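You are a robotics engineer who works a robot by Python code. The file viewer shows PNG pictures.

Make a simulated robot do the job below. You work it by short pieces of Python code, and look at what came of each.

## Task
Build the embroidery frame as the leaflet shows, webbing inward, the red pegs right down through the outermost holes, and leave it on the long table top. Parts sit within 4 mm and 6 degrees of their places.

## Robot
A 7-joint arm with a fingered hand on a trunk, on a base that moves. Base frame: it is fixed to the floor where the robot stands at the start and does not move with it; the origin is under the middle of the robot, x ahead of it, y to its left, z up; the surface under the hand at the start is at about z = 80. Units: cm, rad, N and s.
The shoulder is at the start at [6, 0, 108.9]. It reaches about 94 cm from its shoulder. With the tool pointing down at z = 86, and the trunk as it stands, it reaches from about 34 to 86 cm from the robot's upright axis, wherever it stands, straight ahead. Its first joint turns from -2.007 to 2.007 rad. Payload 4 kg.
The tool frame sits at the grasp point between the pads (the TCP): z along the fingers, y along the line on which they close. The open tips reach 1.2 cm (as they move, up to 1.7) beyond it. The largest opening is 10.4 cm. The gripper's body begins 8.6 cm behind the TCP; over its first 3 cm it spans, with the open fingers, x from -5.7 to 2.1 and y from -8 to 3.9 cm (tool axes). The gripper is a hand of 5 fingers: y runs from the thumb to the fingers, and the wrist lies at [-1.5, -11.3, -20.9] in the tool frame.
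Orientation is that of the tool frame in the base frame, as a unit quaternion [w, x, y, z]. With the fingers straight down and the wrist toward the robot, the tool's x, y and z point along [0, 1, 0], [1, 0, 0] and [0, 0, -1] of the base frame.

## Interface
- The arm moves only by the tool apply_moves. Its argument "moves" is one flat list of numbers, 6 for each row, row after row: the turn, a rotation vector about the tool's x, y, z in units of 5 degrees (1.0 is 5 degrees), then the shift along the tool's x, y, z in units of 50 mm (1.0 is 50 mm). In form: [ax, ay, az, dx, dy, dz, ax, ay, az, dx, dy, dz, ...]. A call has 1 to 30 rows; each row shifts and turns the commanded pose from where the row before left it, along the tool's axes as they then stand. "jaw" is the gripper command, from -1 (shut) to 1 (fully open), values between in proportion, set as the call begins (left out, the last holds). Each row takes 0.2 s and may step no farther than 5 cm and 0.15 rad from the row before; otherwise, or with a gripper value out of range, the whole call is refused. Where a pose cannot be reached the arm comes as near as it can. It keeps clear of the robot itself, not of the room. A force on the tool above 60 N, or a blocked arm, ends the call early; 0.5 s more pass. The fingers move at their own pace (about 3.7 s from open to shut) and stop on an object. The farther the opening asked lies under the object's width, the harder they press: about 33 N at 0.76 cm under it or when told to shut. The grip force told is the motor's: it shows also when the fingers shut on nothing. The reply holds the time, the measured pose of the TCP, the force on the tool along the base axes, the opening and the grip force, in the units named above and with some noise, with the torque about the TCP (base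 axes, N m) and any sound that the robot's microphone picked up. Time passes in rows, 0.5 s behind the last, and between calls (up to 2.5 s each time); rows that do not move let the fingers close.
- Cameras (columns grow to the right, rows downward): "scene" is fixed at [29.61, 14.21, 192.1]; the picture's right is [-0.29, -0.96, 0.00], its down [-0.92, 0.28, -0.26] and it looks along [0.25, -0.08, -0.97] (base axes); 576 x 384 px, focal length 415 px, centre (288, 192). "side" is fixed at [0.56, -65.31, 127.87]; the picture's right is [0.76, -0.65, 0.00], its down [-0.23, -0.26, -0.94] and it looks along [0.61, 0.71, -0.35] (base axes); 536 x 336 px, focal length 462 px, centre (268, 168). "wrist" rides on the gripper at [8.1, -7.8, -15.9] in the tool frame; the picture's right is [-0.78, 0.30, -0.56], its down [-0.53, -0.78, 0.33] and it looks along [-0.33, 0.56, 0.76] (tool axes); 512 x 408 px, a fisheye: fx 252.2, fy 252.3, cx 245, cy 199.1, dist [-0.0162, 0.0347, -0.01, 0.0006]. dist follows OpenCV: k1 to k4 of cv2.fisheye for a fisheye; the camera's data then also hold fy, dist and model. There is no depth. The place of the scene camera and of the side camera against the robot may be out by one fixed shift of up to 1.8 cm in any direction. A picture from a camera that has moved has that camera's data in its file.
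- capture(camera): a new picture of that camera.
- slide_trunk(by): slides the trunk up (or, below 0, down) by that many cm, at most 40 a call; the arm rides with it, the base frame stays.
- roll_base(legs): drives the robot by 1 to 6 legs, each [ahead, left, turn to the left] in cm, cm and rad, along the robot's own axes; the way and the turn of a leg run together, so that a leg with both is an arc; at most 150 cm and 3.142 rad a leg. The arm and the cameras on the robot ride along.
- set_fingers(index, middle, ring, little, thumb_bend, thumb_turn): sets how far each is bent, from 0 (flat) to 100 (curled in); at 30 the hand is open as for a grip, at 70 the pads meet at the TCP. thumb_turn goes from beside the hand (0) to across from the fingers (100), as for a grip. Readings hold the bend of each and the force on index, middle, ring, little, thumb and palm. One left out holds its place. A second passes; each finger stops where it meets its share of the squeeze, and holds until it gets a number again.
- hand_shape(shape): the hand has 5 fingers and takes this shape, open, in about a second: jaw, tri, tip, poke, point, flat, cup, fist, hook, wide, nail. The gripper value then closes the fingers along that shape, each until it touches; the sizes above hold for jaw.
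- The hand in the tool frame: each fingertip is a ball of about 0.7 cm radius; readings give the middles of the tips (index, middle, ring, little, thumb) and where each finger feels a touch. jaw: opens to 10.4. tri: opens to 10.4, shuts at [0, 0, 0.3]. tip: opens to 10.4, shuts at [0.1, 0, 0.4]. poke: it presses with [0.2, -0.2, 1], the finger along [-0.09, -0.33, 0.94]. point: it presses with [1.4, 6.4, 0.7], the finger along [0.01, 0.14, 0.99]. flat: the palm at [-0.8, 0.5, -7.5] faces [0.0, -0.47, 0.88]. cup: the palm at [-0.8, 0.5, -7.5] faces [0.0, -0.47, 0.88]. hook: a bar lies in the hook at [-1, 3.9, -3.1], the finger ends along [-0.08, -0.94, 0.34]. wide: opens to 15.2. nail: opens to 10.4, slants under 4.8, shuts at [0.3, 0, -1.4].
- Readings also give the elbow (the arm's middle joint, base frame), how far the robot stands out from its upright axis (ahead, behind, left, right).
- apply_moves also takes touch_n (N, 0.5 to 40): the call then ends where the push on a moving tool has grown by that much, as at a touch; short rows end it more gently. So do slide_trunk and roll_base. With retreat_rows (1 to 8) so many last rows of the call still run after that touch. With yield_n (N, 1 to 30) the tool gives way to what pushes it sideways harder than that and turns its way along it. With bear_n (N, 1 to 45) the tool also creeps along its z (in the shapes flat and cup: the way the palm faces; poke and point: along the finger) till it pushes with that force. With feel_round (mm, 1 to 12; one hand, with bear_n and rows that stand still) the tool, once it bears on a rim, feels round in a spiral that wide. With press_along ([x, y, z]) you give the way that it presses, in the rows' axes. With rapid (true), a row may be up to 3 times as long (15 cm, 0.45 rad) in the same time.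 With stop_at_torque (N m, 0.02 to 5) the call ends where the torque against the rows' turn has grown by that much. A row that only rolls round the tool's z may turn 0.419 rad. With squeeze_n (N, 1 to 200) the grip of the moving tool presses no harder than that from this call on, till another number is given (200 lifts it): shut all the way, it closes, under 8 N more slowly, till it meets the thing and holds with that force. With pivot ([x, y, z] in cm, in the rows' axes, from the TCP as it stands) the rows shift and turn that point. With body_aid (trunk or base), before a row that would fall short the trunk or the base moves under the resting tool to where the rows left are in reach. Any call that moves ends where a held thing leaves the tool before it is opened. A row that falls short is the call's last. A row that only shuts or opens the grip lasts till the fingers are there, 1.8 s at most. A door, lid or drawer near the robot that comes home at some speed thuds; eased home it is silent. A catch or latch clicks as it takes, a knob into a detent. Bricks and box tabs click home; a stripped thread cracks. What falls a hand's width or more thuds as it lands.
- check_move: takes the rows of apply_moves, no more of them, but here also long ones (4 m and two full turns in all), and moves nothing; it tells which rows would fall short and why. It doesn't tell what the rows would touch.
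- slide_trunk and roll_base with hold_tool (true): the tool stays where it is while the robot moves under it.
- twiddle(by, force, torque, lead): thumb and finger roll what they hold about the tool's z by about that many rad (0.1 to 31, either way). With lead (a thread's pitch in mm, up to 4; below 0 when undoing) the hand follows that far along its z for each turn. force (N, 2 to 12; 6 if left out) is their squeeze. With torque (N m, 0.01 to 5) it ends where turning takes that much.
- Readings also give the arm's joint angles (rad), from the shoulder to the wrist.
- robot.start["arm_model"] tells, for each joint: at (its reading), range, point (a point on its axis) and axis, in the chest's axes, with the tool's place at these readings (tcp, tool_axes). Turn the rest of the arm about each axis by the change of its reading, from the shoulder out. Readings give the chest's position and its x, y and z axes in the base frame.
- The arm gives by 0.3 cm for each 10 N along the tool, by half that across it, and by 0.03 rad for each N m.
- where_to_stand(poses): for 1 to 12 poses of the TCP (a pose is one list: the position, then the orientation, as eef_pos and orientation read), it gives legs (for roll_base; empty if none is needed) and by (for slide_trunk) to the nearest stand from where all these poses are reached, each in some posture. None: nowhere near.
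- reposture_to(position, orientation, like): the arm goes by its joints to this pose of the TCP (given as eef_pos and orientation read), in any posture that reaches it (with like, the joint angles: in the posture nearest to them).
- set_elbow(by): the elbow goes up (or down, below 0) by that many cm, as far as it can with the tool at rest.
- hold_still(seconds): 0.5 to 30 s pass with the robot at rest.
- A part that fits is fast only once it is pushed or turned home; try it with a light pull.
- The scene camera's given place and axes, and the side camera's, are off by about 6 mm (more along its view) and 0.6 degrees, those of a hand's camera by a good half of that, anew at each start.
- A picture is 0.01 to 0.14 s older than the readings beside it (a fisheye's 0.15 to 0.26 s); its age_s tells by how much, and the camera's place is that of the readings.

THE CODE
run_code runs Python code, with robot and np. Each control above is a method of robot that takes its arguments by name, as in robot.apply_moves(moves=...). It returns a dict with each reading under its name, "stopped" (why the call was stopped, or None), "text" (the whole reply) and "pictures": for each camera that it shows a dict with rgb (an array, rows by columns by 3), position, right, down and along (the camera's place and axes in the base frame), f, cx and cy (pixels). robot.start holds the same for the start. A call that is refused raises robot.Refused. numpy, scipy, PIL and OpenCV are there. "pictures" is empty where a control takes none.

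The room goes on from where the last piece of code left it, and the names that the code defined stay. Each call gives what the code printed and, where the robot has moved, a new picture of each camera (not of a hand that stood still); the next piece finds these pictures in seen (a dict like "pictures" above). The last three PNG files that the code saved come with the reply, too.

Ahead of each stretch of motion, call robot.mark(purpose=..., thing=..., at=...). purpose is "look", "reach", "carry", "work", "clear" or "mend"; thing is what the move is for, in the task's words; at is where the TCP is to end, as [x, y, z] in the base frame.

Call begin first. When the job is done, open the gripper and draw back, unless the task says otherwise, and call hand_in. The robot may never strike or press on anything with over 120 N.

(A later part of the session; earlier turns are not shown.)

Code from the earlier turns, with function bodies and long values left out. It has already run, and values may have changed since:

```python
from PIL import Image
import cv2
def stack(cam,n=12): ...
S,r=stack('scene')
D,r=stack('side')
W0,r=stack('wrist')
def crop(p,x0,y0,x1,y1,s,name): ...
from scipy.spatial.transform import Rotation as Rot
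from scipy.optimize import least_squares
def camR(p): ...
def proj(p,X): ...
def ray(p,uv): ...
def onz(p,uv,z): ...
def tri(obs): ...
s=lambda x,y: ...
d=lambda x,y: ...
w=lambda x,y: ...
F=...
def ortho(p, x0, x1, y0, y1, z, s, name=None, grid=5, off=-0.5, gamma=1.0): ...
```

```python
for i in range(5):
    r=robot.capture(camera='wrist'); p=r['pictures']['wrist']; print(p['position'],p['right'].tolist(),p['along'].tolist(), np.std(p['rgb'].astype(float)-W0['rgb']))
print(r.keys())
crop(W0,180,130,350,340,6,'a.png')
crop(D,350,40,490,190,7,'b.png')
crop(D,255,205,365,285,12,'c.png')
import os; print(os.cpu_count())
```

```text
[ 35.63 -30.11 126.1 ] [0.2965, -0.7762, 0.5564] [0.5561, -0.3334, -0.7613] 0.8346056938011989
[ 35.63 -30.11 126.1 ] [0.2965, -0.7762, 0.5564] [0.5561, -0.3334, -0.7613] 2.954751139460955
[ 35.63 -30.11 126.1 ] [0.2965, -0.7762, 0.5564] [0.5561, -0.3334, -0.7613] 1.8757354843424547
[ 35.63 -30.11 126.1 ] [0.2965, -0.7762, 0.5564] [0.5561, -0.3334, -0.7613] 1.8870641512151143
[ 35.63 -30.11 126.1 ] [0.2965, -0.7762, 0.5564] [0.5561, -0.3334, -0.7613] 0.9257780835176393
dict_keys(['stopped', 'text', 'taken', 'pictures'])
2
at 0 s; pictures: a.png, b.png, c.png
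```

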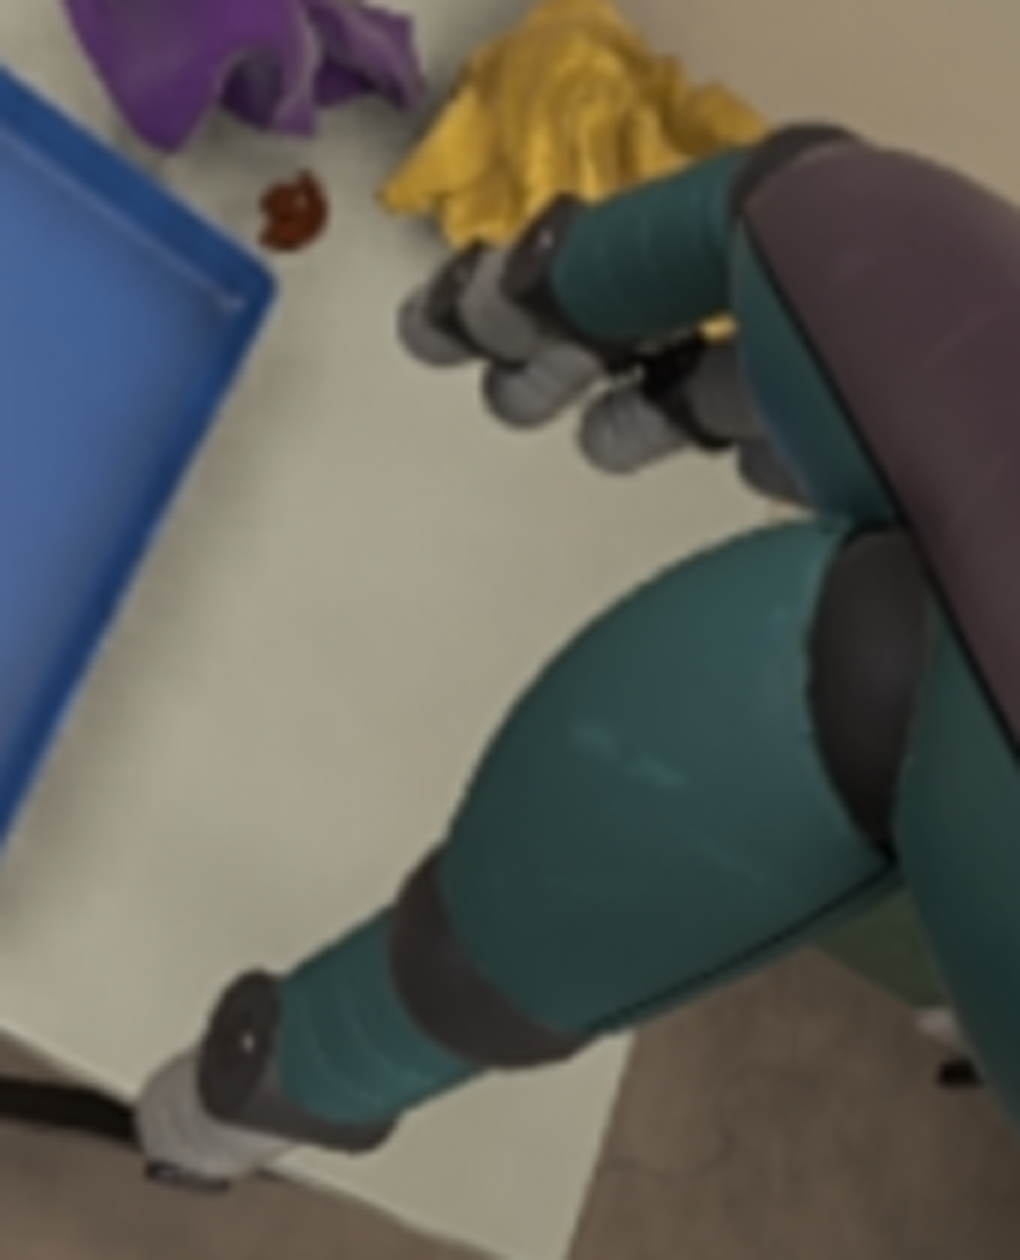

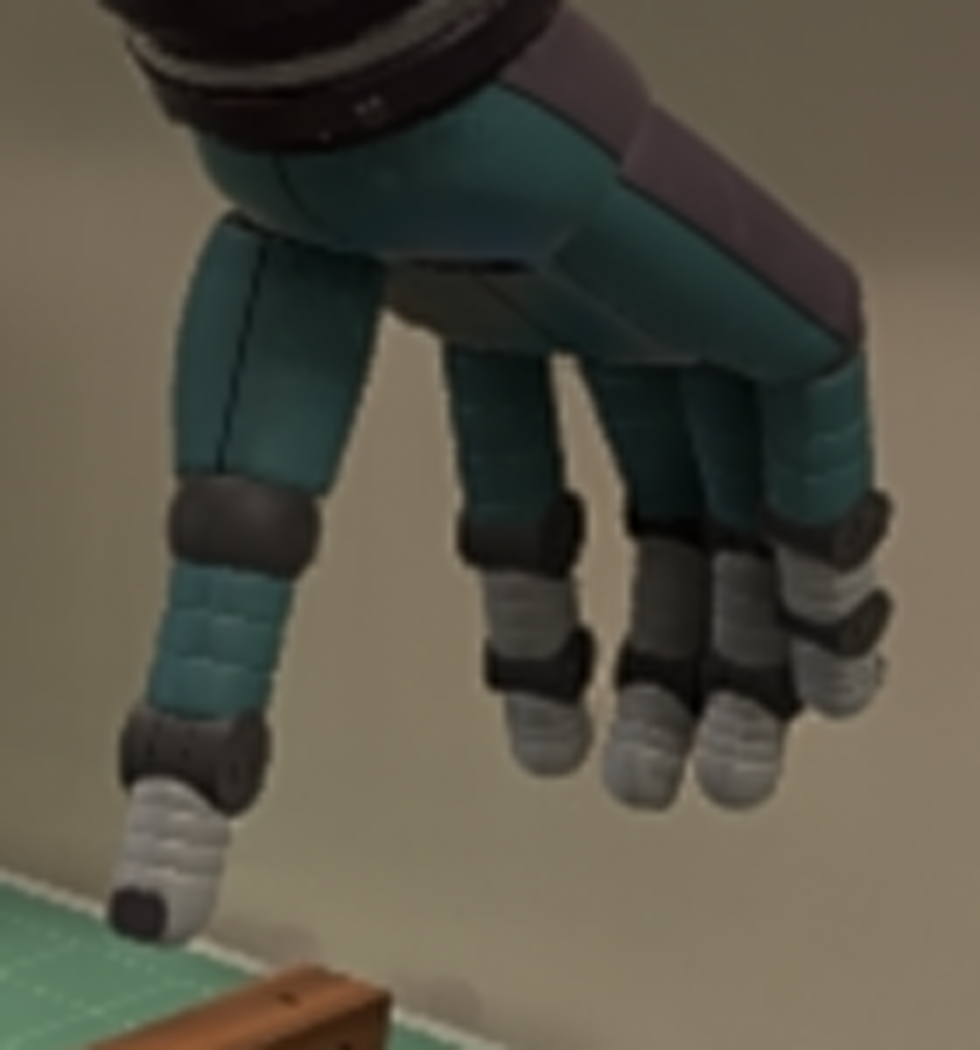

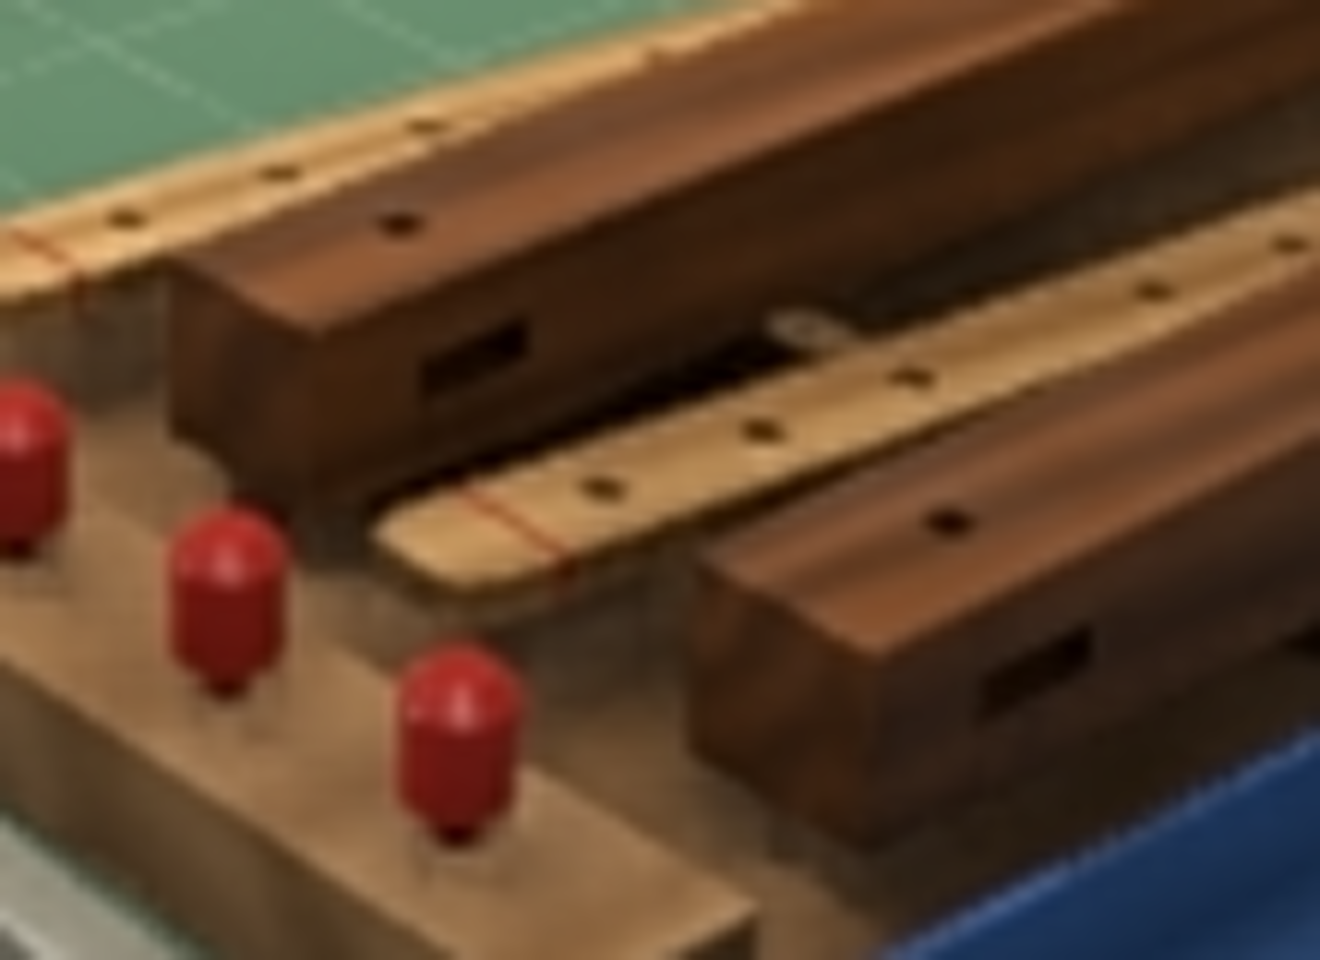

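```python
def q2R(q): return Rot.from_quat([q[1],q[2],q[3],q[0]]).as_matrix()
def R2q(R): q=Rot.from_matrix(R).as_quat(); return [q[3],q[0],q[1],q[2]]
rv=lambda v:Rot.from_rotvec(v).as_matrix()
R00=np.array([[0,1,0],[1,0,0],[0,0,-1.]]).T
def Ryaw(deg): return rv([0,0,np.radians(deg)])@R00
# nominal camera in tool
Rt0=q2R(robot.start['orientation']); Pt0=np.array(robot.start['eef_pos'])
CAM_R=Rt0.T@camR(W0); CAM_P=Rt0.T@(W0['position']-Pt0); print(CAM_P)
def toolpose(p):
    R=camR(p)@CAM_R.T; return np.array(p['position'])-R@CAM_P,R
def blob(p,uv,r=2.6,ch=0):
    g=np.asarray(p['rgb'],float)@np.array([.5,.4,.1]); uv=np.array(uv,float)
    for it in range(4):
        n=int(r+2.5); x0,y0=int(uv[0]),int(uv[1])
        yy,xx=np.mgrid[y0-n:y0+n+1,x0-n:x0+n+1]; 
        if xx.min()<0 or yy.min()<0 or xx.max()>=g.shape[1] or yy.max()>=g.shape[0]: return None
        v=g[yy,xx]; dx=xx+.5-uv[0]; dy=yy+.5-uv[1]; rr=np.hypot(dx,dy)
        ring=(rr>r-0.3)&(rr<r+1.0); bg=np.median(v[ring]); mn=v[rr<r].min()
        wgt=np.clip(bg-v-0.2*(bg-mn),0,None)*np.clip(r+.5-rr,0,1)
        if wgt.sum()<=0: return None
        uv=uv+np.array([(wgt*dx).sum(),(wgt*dy).sum()])/wgt.sum()
    return uv
def corr(p,c):
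    # c: shift(3, camera axes), rot(3, camera axes)
    R=camR(p); q=dict(p); q['position']=np.array(p['position'])+R@c[:3]; R=R@rv(c[3:6])
    q['right'],q['down'],q['along']=R.T; return q
PICS={'S0':('scene',S),'D0':('side',D),'W0':('wrist',W0)}
OBS=[] # (pic, point, uv, sigma)
for k,v in F.items():
    for nm,u in zip(('S0','D0','W0'),v):
        if u is None: continue
        if k[0]=='s' or k in('A_n','A_f','B_n','B_f'):
            b=blob(PICS[nm][1],u,2.0 if nm!='W0' else 2.4); 
            if nm=='D0' and k[0]=='s' or np.linalg.norm(b-u)>0.6: OBS.append((nm,k,u,0.25))
            else: OBS.append((nm,k,b,0.15))
        else: OBS.append((nm,k,u,0.6))
ex={'leaf':[('S0',(50+497/3,377/3)),('D0',(205+708/8,50+1017/8)),('W0',(290/5,20+17/5))],
'mat_fr':[('S0',(50+873/3,108/3)),('W0',(1034/5,20+271/5))],
'box_nr':[('S0',(50+583/3,535/3)),('D0',d(229,123)),('W0',w(72,168))],
'box_fr':[('S0',(50+559/3,447/3)),('D0',d(349,74)),('W0',w(194,78))],
'box_nl':[('S0',(50+479/3,562/3)),('D0',d(112,70))],
'box_fl':[('S0',(50+456/3,474/3)),('D0',d(232,31))],
'box_nrb':[('D0',d(231,166)),('W0',w(74,201))],
'mat_nl':[('S0',(50+107/3,866/3)),('D0',(109,165))],
}
for k,v in ex.items():
    for nm,u in v: OBS.append((nm,k,np.array(u),0.7))
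ft=np.array(robot.start['fingertips'])
KNOWN=[] # (pic, X, uv, sigma)
tw=lambda x,y:np.array([180+x/6,130+y/6]); td=lambda x,y:np.array([350+x/7,40+y/7])
for i,u in ((0,tw(441,322)),(1,tw(526,386)),(2,tw(621,431))): KNOWN.append(('W0',Pt0+Rt0@ft[i],u,0.8))
for i,u in ((1,td(644,766)),(2,td(737,765)),(3,td(838,674)),(4,td(168,893))): print(i,proj(D,Pt0+Rt0@ft[i]),u)
print(proj(D,Pt0+ft@Rt0.T)); print(td(548,733)); print(proj(W0,Pt0+ft@Rt0.T),[k[2] for k in KNOWN]); print(proj(S,Pt0+ft@Rt0.T))
crop(S,480,100,576,200,10,'a.png')
```

```text
[  8.11  -7.86 -15.89]
1 [438.383 158.863] [442.    149.429]
2 [452.334 159.679] [455.286 149.286]
3 [465.905 146.739] [469.714 136.286]
4 [369.007 178.782] [374.    167.571]
[[425.193 155.363]
 [438.383 158.863]
 [452.334 159.679]
 [465.905 146.739]
 [369.007 178.782]]
[428.286 144.714]
[[254.452 185.519]
 [268.869 195.586]
 [284.568 203.778]
 [309.697 207.056]
 [215.976 317.355]] [array([253.5  , 183.667]), array([267.667, 194.333]), array([283.5  , 201.833])]
[[494.014 136.777]
 [501.363 134.398]
 [509.38  131.43 ]
 [521.009 126.684]
 [521.174 186.435]]
at 0 s; pictures: a.png
```

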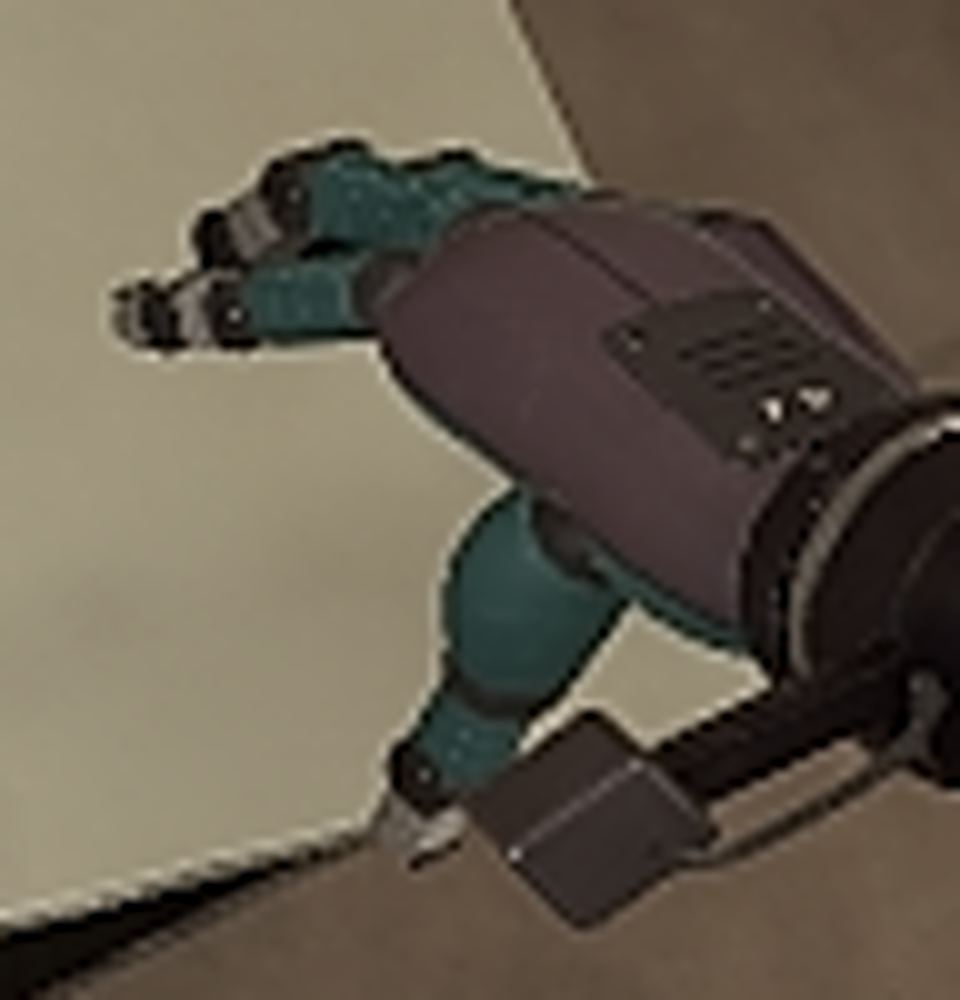

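```python
for i,u in ((0,td(548,733)),(1,td(644,766)),(2,td(737,765)),(3,td(838,674)),(4,td(168,893))): KNOWN.append(('D0',Pt0+Rt0@ft[i],u,1.0))
KNOWN.append(('S0',Pt0+Rt0@ft[0],np.array([494.6,131.6]),0.8))
CAL={'scene':np.zeros(6),'side':np.zeros(6),'wrist':np.zeros(6)}
PRI={'scene':np.array([1.1,1.1,1.3,.01,.01,.01]),'side':np.array([1.1,1.1,1.3,.01,.01,.01]),'wrist':np.array([.25,.25,.35,.005,.005,.005])}
PTS={}; DP={}
LEVEL=[(['A_n','A_f','B_n','B_f','A_nl','A_nr','B_nl','B_nr','A_fr','B_fr'],0.02),(['mat_nr','mat_fr','mat_nl','box_nrb'],0.1),(['p1','p2','p3','p4'],0.03),(['blk_nr','blk_fr','blk_nl'],0.03),(['box_nr','box_fr','box_nl','box_fl'],0.05)]
EXTRA=[]
def cam(nm):
    t,p=PICS[nm]; return corr(p,CAL[t]+DP.get(nm,0))
def BA(verbose=True):
    names=sorted({o[1] for o in OBS}); names=[k for k in names if sum(o[1]==k for o in OBS)>=2]
    for k in names:
        if k not in PTS: PTS[k]=tri([(cam(o[0]),o[2]) for o in OBS if o[1]==k])[0]
    wp=[n for n in PICS if PICS[n][0]=='wrist' and any(o[0]==n for o in OBS)]
    idx={k:i for i,k in enumerate(names)}; cs=['scene','side','wrist']
    G={}
    for n in PICS:
        o=[a for a in OBS if a[0]==n and a[1] in idx]; kn=[a for a in KNOWN if a[0]==n]
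        if o or kn: G[n]=(np.array([idx[a[1]] for a in o],int),np.array([a[2] for a in o+kn]),np.array([a[3] for a in o+kn]),np.array([a[1] for a in kn]).reshape(-1,3))
    x0=np.concatenate([CAL[c] for c in cs]+[DP.get(n,np.zeros(6)) for n in wp]+[PTS[k] for k in names]); o3=18+6*len(wp)
    def f(x,rep=False):
        C={c:x[6*i:6*i+6] for i,c in enumerate(cs)}; dp={n:x[18+6*i:24+6*i] for i,n in enumerate(wp)}; P=x[o3:].reshape(-1,3)
        r=[C[c]/PRI[c] for c in cs]+[dp[n]/np.array([.03,.03,.03,.0012,.0012,.0012]) for n in wp]
        for n,(ii,uv,sg,kx) in G.items():
            t,p=PICS[n]; e=proj(corr(p,C[t]+dp.get(n,0)),np.vstack([P[ii],kx]))-uv
            if rep: print(n,len(e),'rms',np.sqrt((e**2).mean()).round(2),'chi',np.sqrt(((e/sg[:,None])**2).mean()).round(2),e[len(ii):].round(1).tolist())
            r.append((e/sg[:,None]).ravel())
        for L,sg in LEVEL:
            z=np.array([P[idx[k],2] for k in L if k in idx]); r.append((z-z.mean())/sg)
        for fn in EXTRA: r.append(np.atleast_1d(fn(lambda k:P[idx[k]])).ravel())
        return np.concatenate(r)
    so=least_squares(f,x0,x_scale='jac',loss='soft_l1',f_scale=2.0,max_nfev=30); x=so.x
    for i,c in enumerate(cs): CAL[c]=x[6*i:6*i+6]
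    for i,n in enumerate(wp): DP[n]=x[18+6*i:24+6*i]
    for k in names: PTS[k]=x[o3+3*idx[k]:o3+3*idx[k]+3]
    sd=np.sqrt(np.diag(np.linalg.pinv(so.jac.T@so.jac)))
    if verbose:
        f(x,True)
        for i,c in enumerate(cs): print(c,CAL[c][:3],np.degrees(CAL[c][3:]),'sd',sd[6*i:6*i+3],np.degrees(sd[6*i+3:6*i+6]))
        for n in wp: print(n,DP[n][:3],np.degrees(DP[n][3:]))
    return {k:sd[o3+3*idx[k]:o3+3*idx[k]+3] for k in names}
sd=BA()
for k in PTS: print(k,PTS[k],sd[k])
```

```text
S0 39 rms 0.39 chi 0.7 [[0.7, -0.1]]
D0 39 rms 0.31 chi 0.55 [[0.3, 0.9], [-0.3, -0.6], [0.3, 0.1], [-0.6, 0.0], [-0.0, 0.2]]
W0 38 rms 0.26 chi 0.48 [[-0.1, -0.0], [0.1, -0.5], [0.1, 0.3]]
scene [-0.333  0.207  0.949] [-0.562  0.323 -0.09 ] sd [0.625 0.511 0.726] [0.255 0.308 0.226]
side [-0.754  0.91  -0.633] [-0.213  0.105  0.258] sd [0.245 0.119 0.427] [0.117 0.22  0.124]
wrist [0.071 0.116 0.069] [-0.11   0.076 -0.15 ] sd [0.087 0.084 0.183] [0.167 0.176 0.201]
W0 [0.001 0.002 0.001] [-0.006  0.004 -0.008]
A_f [88.061 -7.453 85.067] [0.38  0.31  0.225]
A_fr [91.31  -9.452 85.046] [0.423 0.32  0.224]
A_n [55.205 -6.764 85.056] [0.178 0.263 0.224]
A_nl [51.761 -4.955 85.043] [0.195 0.295 0.224]
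A_nr [51.646 -8.376 85.045] [0.183 0.264 0.224]
B_f [ 87.678 -19.569  85.032] [0.362 0.234 0.224]
B_fr [ 90.93  -21.36   85.046] [0.41  0.254 0.224]
B_n [ 54.848 -18.972  85.047] [0.145 0.172 0.222]
B_nl [ 51.308 -17.204  85.046] [0.16  0.199 0.224]
B_nr [ 51.291 -20.703  85.047] [0.151 0.175 0.224]
blk_fr [ 48.22  -21.487  82.595] [0.154 0.172 0.254]
blk_nl [44.662  1.617 82.59 ] [0.225 0.348 0.254]
blk_nr [ 44.21  -21.487  82.597] [0.15  0.169 0.254]
box_fl [72.076 25.594 82.651] [0.398 0.559 0.301]
box_fr [72.054 16.108 82.679] [0.365 0.497 0.3  ]
box_nl [63.638 25.482 82.647] [0.359 0.552 0.301]
box_nr [63.767 15.766 82.652] [0.328 0.473 0.299]
box_nrb [64.355 16.367 79.931] [0.368 0.548 0.321]
brd_fl [93.225  0.542 80.533] [0.517 0.403 0.424]
leaf [81.756 19.623 80.038] [0.45  0.535 0.369]
mat_fr [ 99.123 -24.367  79.933] [0.529 0.296 0.32 ]
mat_nl [47.502 63.423 79.905] [0.46  0.889 0.323]
mat_nr [ 43.786 -22.267  79.947] [0.157 0.17  0.294]
p1 [46.498 -2.438 84.217] [0.197 0.306 0.24 ]
p2 [46.442 -7.425 84.219] [0.181 0.267 0.24 ]
p3 [ 46.382 -12.455  84.22 ] [0.167 0.229 0.24 ]
p4 [ 46.296 -17.464  84.221] [0.154 0.193 0.239]
s1_0 [54.475 -0.726 83.081] [0.198 0.309 0.247]
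s1_1 [57.965 -0.789 82.786] [0.209 0.312 0.249]
s1_2 [61.456 -0.851 82.545] [0.224 0.315 0.252]
s1_3 [67.409 -0.969 82.128] [0.253 0.321 0.258]
s1_4 [70.894 -1.091 81.892] [0.273 0.325 0.26 ]
s1_5 [74.405 -1.114 81.592] [0.296 0.331 0.265]
s2_0 [ 54.15  -12.541  83.074] [0.164 0.221 0.243]
s2_1 [ 57.607 -12.649  82.877] [0.177 0.223 0.244]
s2_2 [ 61.103 -12.746  82.639] [0.194 0.227 0.247]
s2_3 [ 67.087 -12.937  82.17 ] [0.228 0.234 0.252]
s2_4 [ 70.548 -13.059  81.886] [0.251 0.24  0.255]
s2_5 [ 73.992 -13.182  81.694] [0.275 0.245 0.257]
at 0 s; pictures: none, as the robot has not moved
```

```python
ortho(cam('S0'),40,102,-25,50,79.95,16,'a.png');
# pink cloth corners
for nm,a,b in (('fr',(50+376/3,472/3),(242,162)),('nr',(50+386/3,690/3),(176,174))): print(nm,tri([(cam('S0'),np.array(a)),(cam('D0'),np.array(b))]))
crop(D,135,130,295,225,8,'b.png')
def plane(p,O,U,V,u0,u1,v0,v1,s,gamma=1.0,grid=1,gain=1.0):
    us=u0+(np.arange(int((u1-u0)*s))+.5)/s; vs=v1-(np.arange(int((v1-v0)*s))+.5)/s
    A,B=np.meshgrid(us,vs); uv=proj(p,np.array(O)+A[...,None]*np.array(U)+B[...,None]*np.array(V))-.5
    im=cv2.remap(np.asarray(p['rgb'],np.float32),uv[...,0].astype(np.float32),uv[...,1].astype(np.float32),cv2.INTER_CUBIC)
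    im=(255*(np.clip(im*gain,0,255)/255)**gamma).astype(np.uint8).copy()
    if grid:
        for u in np.arange(np.ceil(u0/grid)*grid,u1,grid):
            for v in np.arange(np.ceil(v0/grid)*grid,v1,grid):
                cv2.circle(im,(int((u-u0)*s),int((v1-v)*s)),3 if abs(u)+abs(v)<1e-6 else 1,(0,255,255),-1)
    return im
ux=PTS['A_f']-PTS['A_n']; ux[2]=0; ux/=np.linalg.norm(ux); uy=np.cross([0,0,1],ux); Z=np.array([0,0,1.])
ims=[plane(cam('D0'),PTS[k]-1.75*uy,ux,Z,-5,15,-5.5,1,50,0.55) for k in('A_n','B_n')]
Image.fromarray(np.vstack(ims)).save('c.png')
```

```text
fr (array([74.345, 32.58 , 82.754]), [array([-0.158,  0.627]), array([ 0.599, -0.184])])
nr (array([54.719, 36.142, 83.025]), [array([ 0.136, -0.707]), array([-0.71 ,  0.145])])
at 0 s; pictures: a.png, b.png, c.png
```

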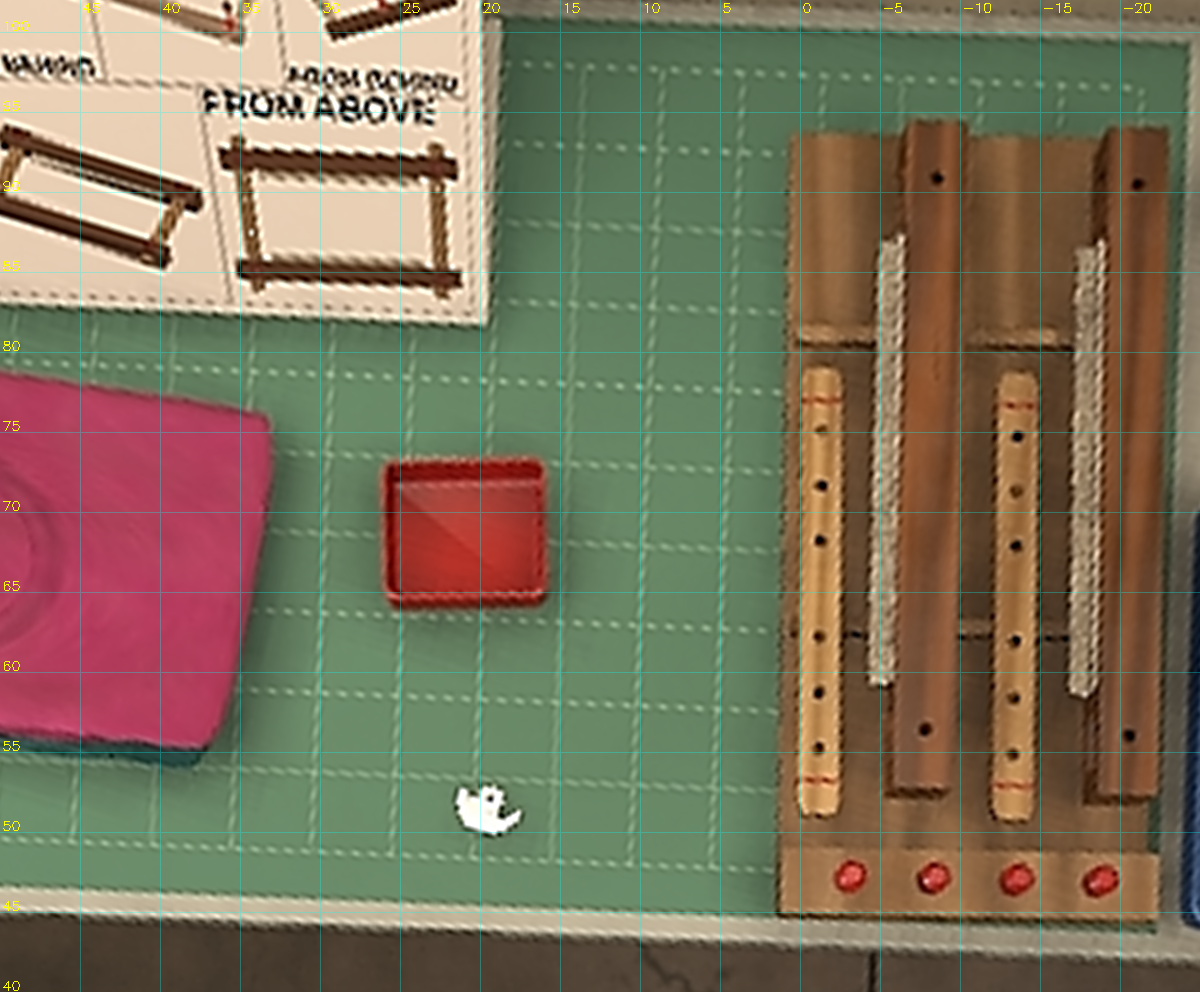

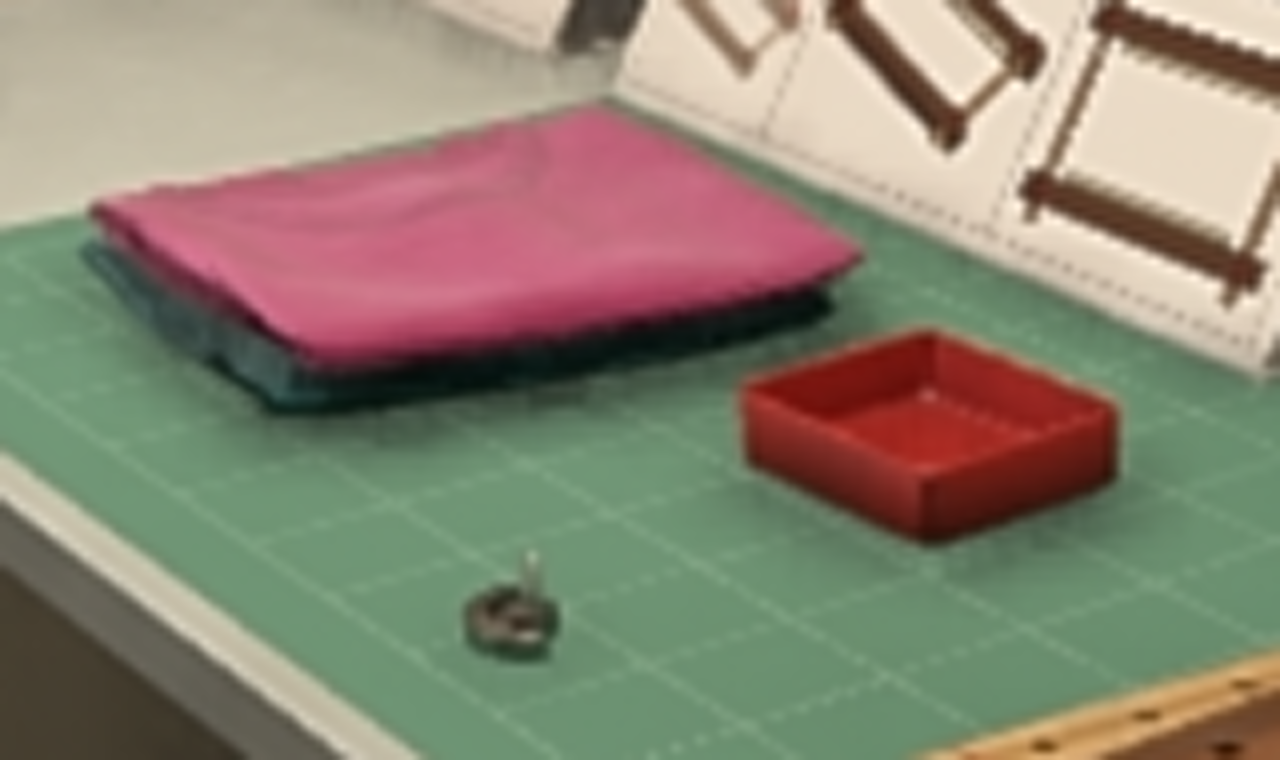

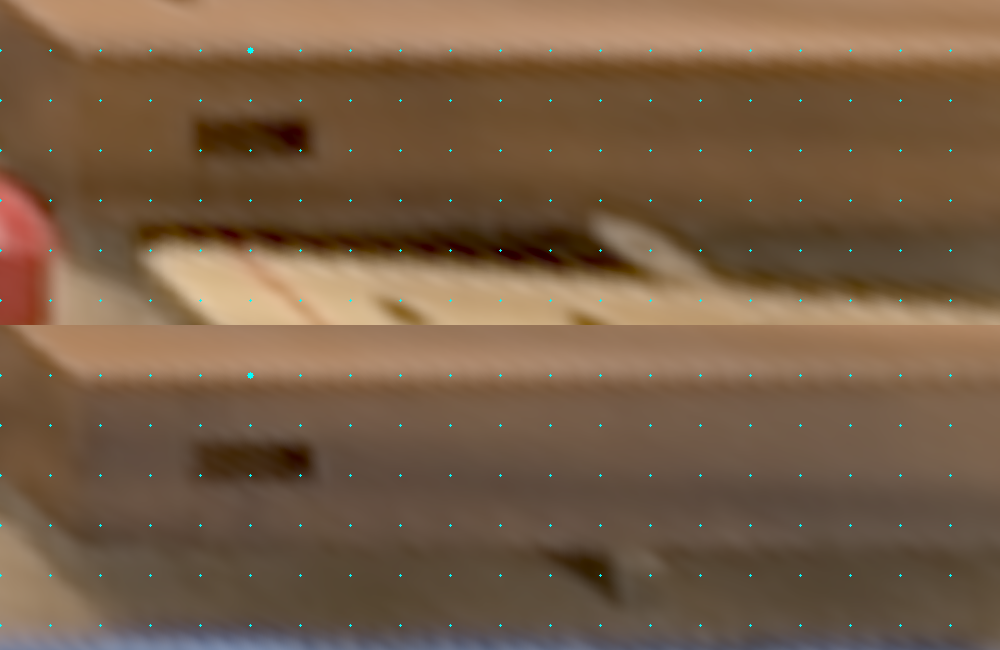

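```python
from scipy import ndimage as ndi
res=5; gx0,gy0=30,-40
def mk(polys):
    M=np.zeros((90*res,130*res),np.uint8)
    for P in polys: cv2.fillPoly(M,[np.round((np.array(P)[:,::-1]-[gy0,gx0])*res).astype(np.int32)],1)
    return (ndi.distance_transform_edt(1-M)-ndi.distance_transform_edt(M))/res
box=[(63.7,15.8),(72.1,16),(72.1,25.6),(63.7,25.5)]
cloth=[(54,37),(57,35.2),(74.7,32.4),(78,55),(57,58)]
leaf=[(81.8,19.5),(101,18.6),(101,64),(83.3,64)]
hook=[(49.8,17.4),(53,17.4),(53,21.6),(49.8,21.6)]
board=[(44.6,1.6),(93.3,.6),(93,-23),(44,-22)]
DT=mk([box,cloth,leaf,hook,board])
def rect(x0,x1,y0,y1): return np.array([(x,y) for x in np.linspace(x0,x1,int((x1-x0))+2) for y in np.linspace(y0,y1,int((y1-y0))+2)])
fp=np.vstack([rect(-19.9,19.9,8.2,11.8),rect(-19.9,19.9,-11.8,-8.2),rect(-13.8,13.8,6.7,8.2),rect(-13.8,13.8,-8.2,-6.7),rect(15.3,17.5,-14,14),rect(-17.5,-15.3,-14,14)])
out=[]
for a in range(-90,90,2):
    c,s_=np.cos(np.radians(a)),np.sin(np.radians(a)); q=fp@np.array([[c,s_],[-s_,c]]); best=None
    for cx in np.arange(58,78,.5):
        for cy in np.arange(10,30,.25):
            P=q+[cx,cy]; cl=DT[((P[:,0]-gx0)*res).astype(int),((P[:,1]-gy0)*res).astype(int)].min()
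            ov=(43.6+0.035*P[:,1]-P[:,0]).max(); sc=min(cl,1.2)-0.1*max(ov,0)
            if best is None or sc>best[0]: best=(sc,a,cx,cy,cl,ov)
    if best[4]>-0.7: print(np.round(best,2))
```

```text
[ -1.33 -18.    59.5   22.    -0.6    7.26]
[ -1.05 -16.    60.    21.75  -0.4    6.54]
[ -0.83 -14.    60.    21.5   -0.2    6.28]
[ -0.25 -12.    59.5   21.75   0.4    6.52]
[  0.13 -10.    59.    22.     0.8    6.73]
[ 0.36 -8.   59.   21.75  1.    6.4 ]
[ 0.45 -6.   59.5  21.25  1.    5.53]
[ 0.54 -4.   60.   20.75  1.    4.64]
[ 0.48 -2.   61.   20.25  0.8   3.22]
[ 0.44  0.   61.   19.75  0.8   3.6 ]
[ 0.25  2.   61.5  19.5   0.6   3.47]
[ 0.12  4.   62.5  19.25  0.4   2.81]
[-0.06  6.   63.   19.    0.2   2.63]
[-0.09  8.   63.   19.    0.2   2.93]
[-0.47 10.   63.5  18.75 -0.2   2.69]
[-0.59 12.   64.5  18.75 -0.4   1.93]
at 0 s; pictures: none, as the robot has not moved
```

```python
AM=robot.start['arm_model']; A_at=np.array(AM['at']); A_rg=np.array(AM['range']); A_pt=np.array(AM['point']); A_ax=np.array(AM['axis']); A_ax/=np.linalg.norm(A_ax,axis=1,keepdims=True)
def rod(a,t):
    K=np.array([[0,-a[2],a[1]],[a[2],0,-a[0]],[-a[1],a[0],0]]); return np.eye(3)+np.sin(t)*K+(1-np.cos(t))*K@K
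def FK(q):
    R=np.eye(3); t=np.zeros(3); J=[]
    for i in range(7):
        J.append(R@A_pt[i]+t); Ri=rod(A_ax[i],q[i]-A_at[i]); t=t+R@(A_pt[i]-Ri@A_pt[i]); R=R@Ri
    return R@np.array(AM['tcp'])+t,R@np.array(AM['tool_axes']).T,np.array(J)
CH=np.array(robot.start['chest position'])
def IK(P,R,q0,ch=None):
    ch=CH if ch is None else ch; mid=A_rg.mean(1); hw=(A_rg[:,1]-A_rg[:,0])/2
    def f(q):
        p,r,J=FK(q); return np.concatenate([(p+ch-P),30*Rot.from_matrix(R.T@r).as_rotvec(),0.05*(q-q0),0.1*((q-mid)/hw)**3])
    so=least_squares(f,np.clip(q0,A_rg[:,0]+1e-3,A_rg[:,1]-1e-3),bounds=(A_rg[:,0],A_rg[:,1]),max_nfev=60); return so.x,np.linalg.norm(so.fun[:6])
q0=np.array(robot.start['joint angles'])
for dx,dz in ((0,0),(10,0),(10,12)):
  print('---',dx,dz)
  for P,yaws in (((71.5,-7,84.5),(90,-90)),((61.5,31,83),(85,-95)),((60,-13,82.5),(90,-90)),((88,-5,83.5),(0,)),((55,-5,83.5),(0,)),((88,-19,87),(0,45)),((46.4,-12,84),(0,45,90)),((71.3,-19,84.5),(90,)),((60,5,83),(85,)),((45,32,85),(0,45,85))):
    for y in yaws:
        q=q0
        for t in np.linspace(0.2,1,5): q,e=IK(Pt0+(np.array(P)-Pt0)*t,Ryaw(y*t),q,CH+[dx,0,dz])
        print(P,y,'err %.2f'%e,q.round(2),'elbow',(FK(q)[2][3]+CH+[dx,0,dz]).round(0))
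```

```text
--- 0 0
(71.5, -7, 84.5) 90 err 0.01 [ 0.32  1.52  0.49  0.22  0.13  1.58 -1.83] elbow [ 39. -11. 111.]
(71.5, -7, 84.5) -90 err 0.00 [-0.4   1.38 -0.96  0.82  0.32  1.18  1.53] elbow [ 38.  13. 115.]
(61.5, 31, 83) 85 err 0.00 [-0.08  1.16  0.5   1.11  0.23  0.71 -1.4 ] elbow [ 38.   3. 123.]
(61.5, 31, 83) -95 err 0.01 [-0.73  1.57 -0.85  0.21  0.35  1.83  2.2 ] elbow [ 32.  23. 109.]
(60, -13, 82.5) 90 err 0.00 [ 0.7   1.23  0.6   1.03  0.03  1.23 -1.98] elbow [ 31. -21. 121.]
(60, -13, 82.5) -90 err 0.00 [-0.58  1.3  -1.06  1.43  0.5   0.81  1.29] elbow [ 34.  19. 118.]
(88, -5, 83.5) 0 err 0.92 [ 0.09  1.62 -0.17  0.03  0.25  0.83 -0.13] elbow [ 41.  -3. 107.]
(55, -5, 83.5) 0 err 0.00 [ 0.61  0.78  0.52  1.98  0.74 -0.24 -1.11] elbow [ 26. -14. 134.]
(88, -19, 87) 0 err 2.96 [ 0.28  1.58 -0.06  0.03  0.27  0.86 -0.36] elbow [ 40. -10. 109.]
(88, -19, 87) 45 err 8.04 [ 0.36  1.58  0.26  0.03  0.36  1.12 -1.26] elbow [ 39. -12. 109.]
(46.4, -12, 84) 0 err 0.00 [ 1.14  0.8   0.8   2.18  0.64 -0.28 -1.33] elbow [ 17. -23. 133.]
(46.4, -12, 84) 45 err 0.00 [ 1.01  0.79  0.55  1.93  0.6   0.46 -1.95] elbow [ 19. -21. 133.]
(46.4, -12, 84) 90 err 0.00 [ 0.96  0.96  0.64  1.62  0.07  0.99 -2.08] elbow [ 22. -23. 129.]
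(71.3, -19, 84.5) 90 err 2.75 [ 0.44  1.6   0.43  0.03  0.16  1.71 -1.96] elbow [ 38. -15. 108.]
(60, 5, 83) 85 err 0.00 [ 0.47  1.09  0.6   1.33  0.16  0.86 -1.75] elbow [ 34. -14. 125.]
(45, 32, 85) 0 err 0.00 [-0.23  0.88  0.77  1.88  1.41 -0.93 -1.05] elbow [ 32.   6. 131.]
(45, 32, 85) 45 err 0.00 [-0.14  0.77  0.6   1.94  1.02 -0.24 -1.41] elbow [ 30.   3. 134.]
(45, 32, 85) 85 err 0.00 [-0.04  0.85  0.59  1.76  0.44  0.33 -1.5 ] elbow [ 32.   1. 132.]
--- 10 0
(71.5, -7, 84.5) 90 err 0.00 [ 0.59  1.16  0.55  1.08  0.12  1.17 -1.92] elbow [ 43. -18. 123.]
(71.5, -7, 84.5) -90 err 0.00 [-0.67  1.28 -1.08  1.37  0.46  0.94  1.39] elbow [ 42.  21. 119.]
(61.5, 31, 83) 85 err 0.00 [-0.07  0.97  0.49  1.54  0.45  0.47 -1.56] elbow [ 45.   2. 129.]
(61.5, 31, 83) -95 err 0.00 [-0.81  1.17 -0.13  0.96 -0.3   1.51  2.49] elbow [ 38.  24. 122.]
(60, -13, 82.5) 90 err 0.00 [ 0.88  1.04  0.59  1.47  0.08  1.04 -2.09] elbow [ 35. -23. 127.]
(60, -13, 82.5) -90 err 0.00 [-0.77  1.27 -1.15  1.82  0.72  0.66  1.06] elbow [ 40.  23. 119.]
(88, -5, 83.5) 0 err 0.00 [ 0.01  1.14 -0.2   1.02  0.56  0.39 -0.49] elbow [ 48.  -0. 123.]
(55, -5, 83.5) 0 err 0.00 [-0.41  0.73 -0.71  2.29  2.33  0.63 -2.27] elbow [ 37.   9. 135.]
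(88, -19, 87) 0 err 0.00 [ 0.29  1.17 -0.09  0.83  0.5   0.57 -0.65] elbow [ 47.  -9. 122.]
(88, -19, 87) 45 err 0.69 [ 0.41  1.57  0.2   0.03  0.41  1.31 -1.28] elbow [ 48. -14. 109.]
(46.4, -12, 84) 0 err 0.00 [ 0.08  0.6  -0.56  2.45  2.19  0.73 -2.61] elbow [ 36.  -2. 138.]
(46.4, -12, 84) 45 err 0.00 [ 1.19  0.67  0.51  2.2   0.82  0.47 -2.32] elbow [ 24. -20. 136.]
(46.4, -12, 84) 90 err 0.00 [ 1.11  0.81  0.59  1.93  0.14  0.89 -2.27] elbow [ 27. -23. 133.]
(71.3, -19, 84.5) 90 err 0.00 [ 0.69  1.28  0.53  0.8   0.07  1.42 -2.03] elbow [ 42. -21. 119.]
(60, 5, 83) 85 err 0.00 [ 0.6   0.92  0.6   1.74  0.28  0.67 -1.9 ] elbow [ 39. -16. 130.]
(45, 32, 85) 0 err 0.00 [-0.42  0.77  0.74  2.08  1.45 -0.98 -0.78] elbow [ 38.  10. 134.]
(45, 32, 85) 45 err 0.00 [-1.4   0.69 -0.68  2.19  2.35  0.42 -2.09] elbow [ 20.  22. 136.]
(45, 32, 85) 85 err 0.00 [-0.03  0.76  0.69  2.06  0.8   0.11 -1.79] elbow [ 40.   1. 134.]
--- 10 12
(71.5, -7, 84.5) 90 err 0.00 [ 0.58  1.42  0.58  0.97  0.02  1.06 -1.98] elbow [ 45. -19. 126.]
(71.5, -7, 84.5) -90 err 0.00 [ 0.26  1.31  0.56  1.27  1.75 -1.22 -0.71] elbow [ 49.  -8. 130.]
(61.5, 31, 83) 85 err 0.00 [-0.03  1.28  0.55  1.43  0.33  0.32 -1.64] elbow [ 49.   1. 131.]
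(61.5, 31, 83) -95 err 0.00 [-0.48  1.52  0.7   0.83  2.04 -1.62 -0.34] elbow [ 47.  16. 123.]
(60, -13, 82.5) 90 err 0.00 [ 0.88  1.34  0.61  1.36 -0.09  0.91 -2.09] elbow [ 38. -26. 129.]
(60, -13, 82.5) -90 err 0.00 [ 0.47  1.21  0.53  1.71  1.53 -1.1  -0.44] elbow [ 45. -15. 133.]
(88, -5, 83.5) 0 err 0.00 [ 0.    1.4  -0.24  0.89  0.84  0.29 -0.71] elbow [ 50.  -0. 127.]
(55, -5, 83.5) 0 err 0.00 [-0.54  1.31 -0.75  2.17  2.65  0.98 -2.17] elbow [ 45.  17. 130.]
(88, -19, 87) 0 err 0.00 [ 0.28  1.41 -0.12  0.73  0.68  0.45 -0.8 ] elbow [ 49. -10. 127.]
(88, -19, 87) 45 err 1.63 [ 0.41  1.74  0.22  0.03  0.42  1.15 -1.39] elbow [ 48. -14. 115.]
(46.4, -12, 84) 0 err 0.00 [-0.16  1.28 -0.69  2.31  2.56  1.21 -2.53] elbow [ 49.   5. 131.]
(46.4, -12, 84) 45 err 0.00 [ 1.35  1.18  0.64  2.08  0.3   0.14 -2.11] elbow [ 23. -32. 134.]
(46.4, -12, 84) 90 err 0.00 [ 1.13  1.18  0.6   1.83 -0.14  0.69 -2.19] elbow [ 30. -29. 134.]
(71.3, -19, 84.5) 90 err 0.00 [ 0.66  1.53  0.54  0.66  0.    1.33 -2.1 ] elbow [ 44. -22. 122.]
(60, 5, 83) 85 err 0.00 [ 0.62  1.26  0.63  1.63  0.06  0.51 -1.88] elbow [ 43. -19. 131.]
(45, 32, 85) 0 err 0.00 [-1.72  1.23 -0.76  1.99  2.26  0.08 -0.81] elbow [ 11.  33. 133.]
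(45, 32, 85) 45 err 0.00 [-1.49  1.21 -0.73  2.09  2.65  0.73 -2.06] elbow [ 19.  33. 133.]
(45, 32, 85) 85 err 0.00 [ 0.04  1.22  0.74  1.96  0.44 -0.15 -1.74] elbow [ 49.  -1. 133.]
at 0 s; pictures: none, as the robot has not moved
```

```python
from scipy.spatial.transform import Slerp
LAST=dict(robot.start); CMD=[Pt0.copy(),Rt0.copy()]; LOG=[]
def upd(r,show=True):
    global LAST
    LAST=r; LOG.append({k:v for k,v in r.items() if k!='pictures'})
    if show:
        P=np.array(r['eef_pos']); R=q2R(r['orientation'])
        print('t',r['clock'],'stop',r['stopped'],'P',P,'err',P-CMD[0],'rerr',np.degrees(Rot.from_matrix(R@CMD[1].T).as_rotvec()).round(2))
        print('  F',r['ft_force'],'T',r['ft_torque'],'w',r['width'],'gf',r['finger_force'],r['finger forces'],'q',r['joint angles'])
        print('  tips',r['fingertips'],'bend',r['bend'])
        print('  ',{k:v for k,v in r.items() if k not in robot.start})
    return r
def meas(): return np.array(LAST['eef_pos']),q2R(LAST['orientation'])
def sync(): CMD[0],CMD[1]=meas()
def torows(poses,start=None):
    P,R=start or CMD; rows=[]
    for p,r in poses:
        rows+=list(Rot.from_matrix(R.T@r).as_rotvec()/np.radians(5))+list(R.T@(p-P)/5); P,R=p,r
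    return [float(v) for v in rows]
def path(wps,v=3.5,w=0.12,smooth=0.12,nmin=2,start=None,ease=2):
    # flowing path through waypoints (P,R) with rounded corners
    W=[tuple(start or CMD)]+[(np.array(p,float),r) for p,r in wps]
    L=[max(np.linalg.norm(b[0]-a[0])/v,Rot.from_matrix(a[1].T@b[1]).magnitude()/w,1e-4) for a,b in zip(W,W[1:])]
    T=np.r_[0,np.cumsum(L)]; N=600; ts=np.linspace(0,T[-1],N)
    P=np.stack([np.interp(ts,T,[a[0][i] for a in W]) for i in range(3)],1)
    Q=Slerp(T,Rot.from_matrix([a[1] for a in W]))(ts).as_quat()
    for i in range(1,N):
        if Q[i]@Q[i-1]<0: Q[i]*=-1
    X=np.hstack([P,Q])
    if len(W)>2 and smooth:
        k=max(1,int(min(smooth*T[-1],0.8*L[0],0.8*L[-1])/T[-1]*N)); Xp=np.vstack([2*X[0]-X[k:0:-1],X,2*X[-1]-X[-2:-k-2:-1]])
        X=ndi.uniform_filter1d(Xp,2*k+1,axis=0)[k:-k]
    n=max(nmin,int(np.ceil(T[-1]+ease))); sp=np.minimum(np.minimum(np.arange(1,n+1),np.arange(n,0,-1))/(ease+1),1); u=np.cumsum(sp)/sp.sum()
    out=[]
    for a in u:
        x=np.array([np.interp(a*(N-1),np.arange(N),X[:,i]) for i in range(7)]); out.append((x[:3],Rot.from_quat(x[3:]).as_matrix()))
    out[-1]=W[-1]; return out
def run(poses,hold=0,**kw):
    poses=list(poses)+[poses[-1]]*hold if poses else [tuple(CMD)]*hold
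    assert len(poses)<=30,len(poses)
    r=robot.apply_moves(moves=torows(poses),**kw)
    CMD[0],CMD[1]=np.array(poses[-1][0]),poses[-1][1]; upd(r)
    if r['stopped']: sync()
    return r
def chk(poses): 
    r=robot.check_move(moves=torows(poses)); print(len(poses),r['text']); return r
jw=lambda w:float(np.clip(2*w/10.4-1,-1,1))
TP={}
def snap(tag,n=6,cams=('scene','side','wrist')):
    for c,l in (('scene','S'),('side','D'),('wrist','W')):
        if c in cams: PICS[l+tag]=(c,stack(c,n)[0])
    if 'wrist' in cams: TP[tag]=toolpose(PICS['W'+tag][1])+(np.array(LAST['fingertips']),)
Ac=(PTS['A_n']+PTS['A_f'])/2; Ayaw=np.degrees(np.arctan2(ux[1],ux[0])); print(Ac,Ayaw)
robot.mark(purpose='reach',thing='rail',at=[float(Ac[0]),float(Ac[1]),85.0])
upd(robot.hand_shape(shape='tri'))
r=upd(robot.roll_base(legs=[[9,0,0]])); print(r['text']); sync()
snap('1')
ps=path([(Ac+[0,0,7],Ryaw(90+Ayaw))]); chk(ps)
```

```text
[71.633 -7.109 85.061] -1.2015752857969502
t 0.9 stop None P [ 43.48 -38.26 110.24] err [-0.01 -0.04  0.03] rerr [0.08 0.08 0.  ]
  F [-0.3, 0.5, 0.5] T [-0.01, -0.01, -0.01] w 10.22 gf 0.0 [0.0, 0.0, 0.0, 0.1, 0.0, 0.0] q [1.148, 0.417, 0.216, 1.443, 0.532, 0.967, -1.203]
  tips [[0.94, 5.74, 0.3], [-0.92, 5.84, 0.36], [-2.53, -0.71, -5.22], [-3.63, -0.83, -5.63], [-0.05, -5.89, 0.15]] bend [31.0, 30.0, 93.0, 92.0, 30.0, 97.0]
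   {}
t 2.4 stop None P [ 52.52 -38.35 110.01] err [ 9.03 -0.13 -0.2 ] rerr [0.08 0.08 0.  ]
  F [-0.1, -0.6, 0.6] T [-0.02, -0.02, -0.04] w 10.22 gf 0.1 [0.0, 0.1, 0.0, 0.0, 0.0, 0.0] q [1.148, 0.417, 0.218, 1.445, 0.532, 0.965, -1.203]
  tips [[0.94, 5.74, 0.3], [-0.92, 5.84, 0.36], [-2.42, -0.78, -5.45], [-3.65, -0.82, -6.14], [-0.03, -6.0, 0.24]] bend [31.0, 30.0, 95.0, 96.0, 30.0, 97.0]
   {}
clock: 2.4
eef_pos: [52.52, -38.35, 110.01]
orientation: [-0.001, 0.707, 0.707, 0.0]
ft_force: [-0.1, -0.6, 0.6]
ft_torque: [-0.02, -0.02, -0.04]
width: 10.22
finger_force: 0.1
shape: tri
bend: [31.0, 30.0, 95.0, 96.0, 30.0, 97.0]
finger forces: [0.0, 0.1, 0.0, 0.0, 0.0, 0.0]
fingertips: [[0.94, 5.74, 0.3], [-0.92, 5.84, 0.36], [-2.42, -0.78, -5.45], [-3.65, -0.82, -6.14], [-0.03, -6.0, 0.24]]
joint angles: [1.148, 0.417, 0.218, 1.445, 0.532, 0.965, -1.203]
elbow: [20.71, -12.83, 140.83]
trunk travel left (down, up): [-66.9, 32.1]
robot x, y, heading: [9.08, -0.06, -0.001]
stands out: [51.1, 27.6, 27.6, 45.3]
chest position: [9.28, -0.1, 108.93]
chest axes: [[1.0, 0.0, -0.0011], [0.0, 1.0, 0.0006], [0.0011, -0.0006, 1.0]]
15 every row is in reach
fingertips at the last pose, as now bent (base frame): [[70.7, -1.2, 92.0], [72.5, -1.1, 91.9], [74.0, -7.8, 97.8], [75.1, -7.9, 98.5], [71.4, -13.0, 92.1]]
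at 2 s; pictures: scene, wrist, side
```

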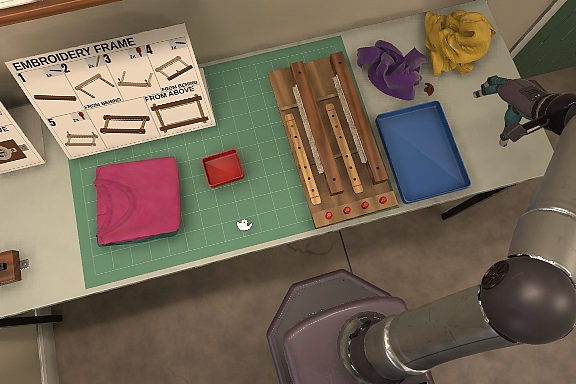

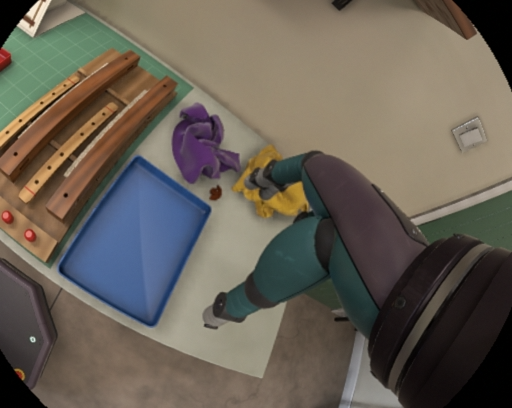

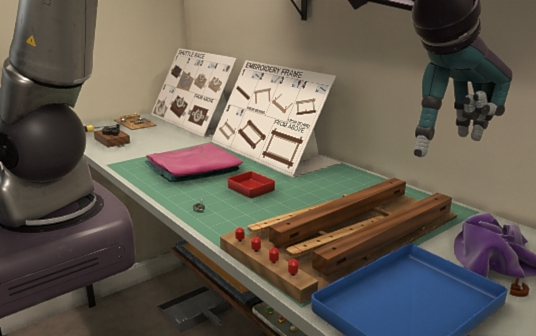

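```python
CH=np.array([9.15,-0.08,108.88])
r=run(ps,jaw=jw(5.4))
snap('2'); print(TP['2'][0],TP['1'][0]); print(toolpose(r['pictures']['wrist'])[0] if r['pictures'] else None)
crop(PICS['W2'][1],0,0,512,408,3,'a.png')
```

```text
t 6.6 stop None P [71.54 -7.06 92.31] err [-0.093  0.049  0.249] rerr [-0.   -0.11  0.17]
  F [0.0, -0.2, 0.0] T [0.0, 0.01, 0.0] w 5.26 gf 0.0 [0.1, 0.0, 0.0, 0.0, 0.0, 0.0] q [0.567, 1.03, 0.525, 1.051, 0.194, 1.285, -1.864]
  tips [[0.89, 3.41, 0.36], [-0.91, 3.42, 0.49], [-2.55, -0.63, -5.49], [-3.65, -0.82, -6.14], [0.0, -3.43, 0.3]] bend [49.0, 49.0, 95.0, 96.0, 51.0, 100.0]
   {"joints allow a turn about the tool's z of": [4.363, -1.047]}
[71.386 -7.063 92.366] [ 52.392 -38.329 110.171]
None
at 7 s; pictures: scene, wrist, side, a.png
```

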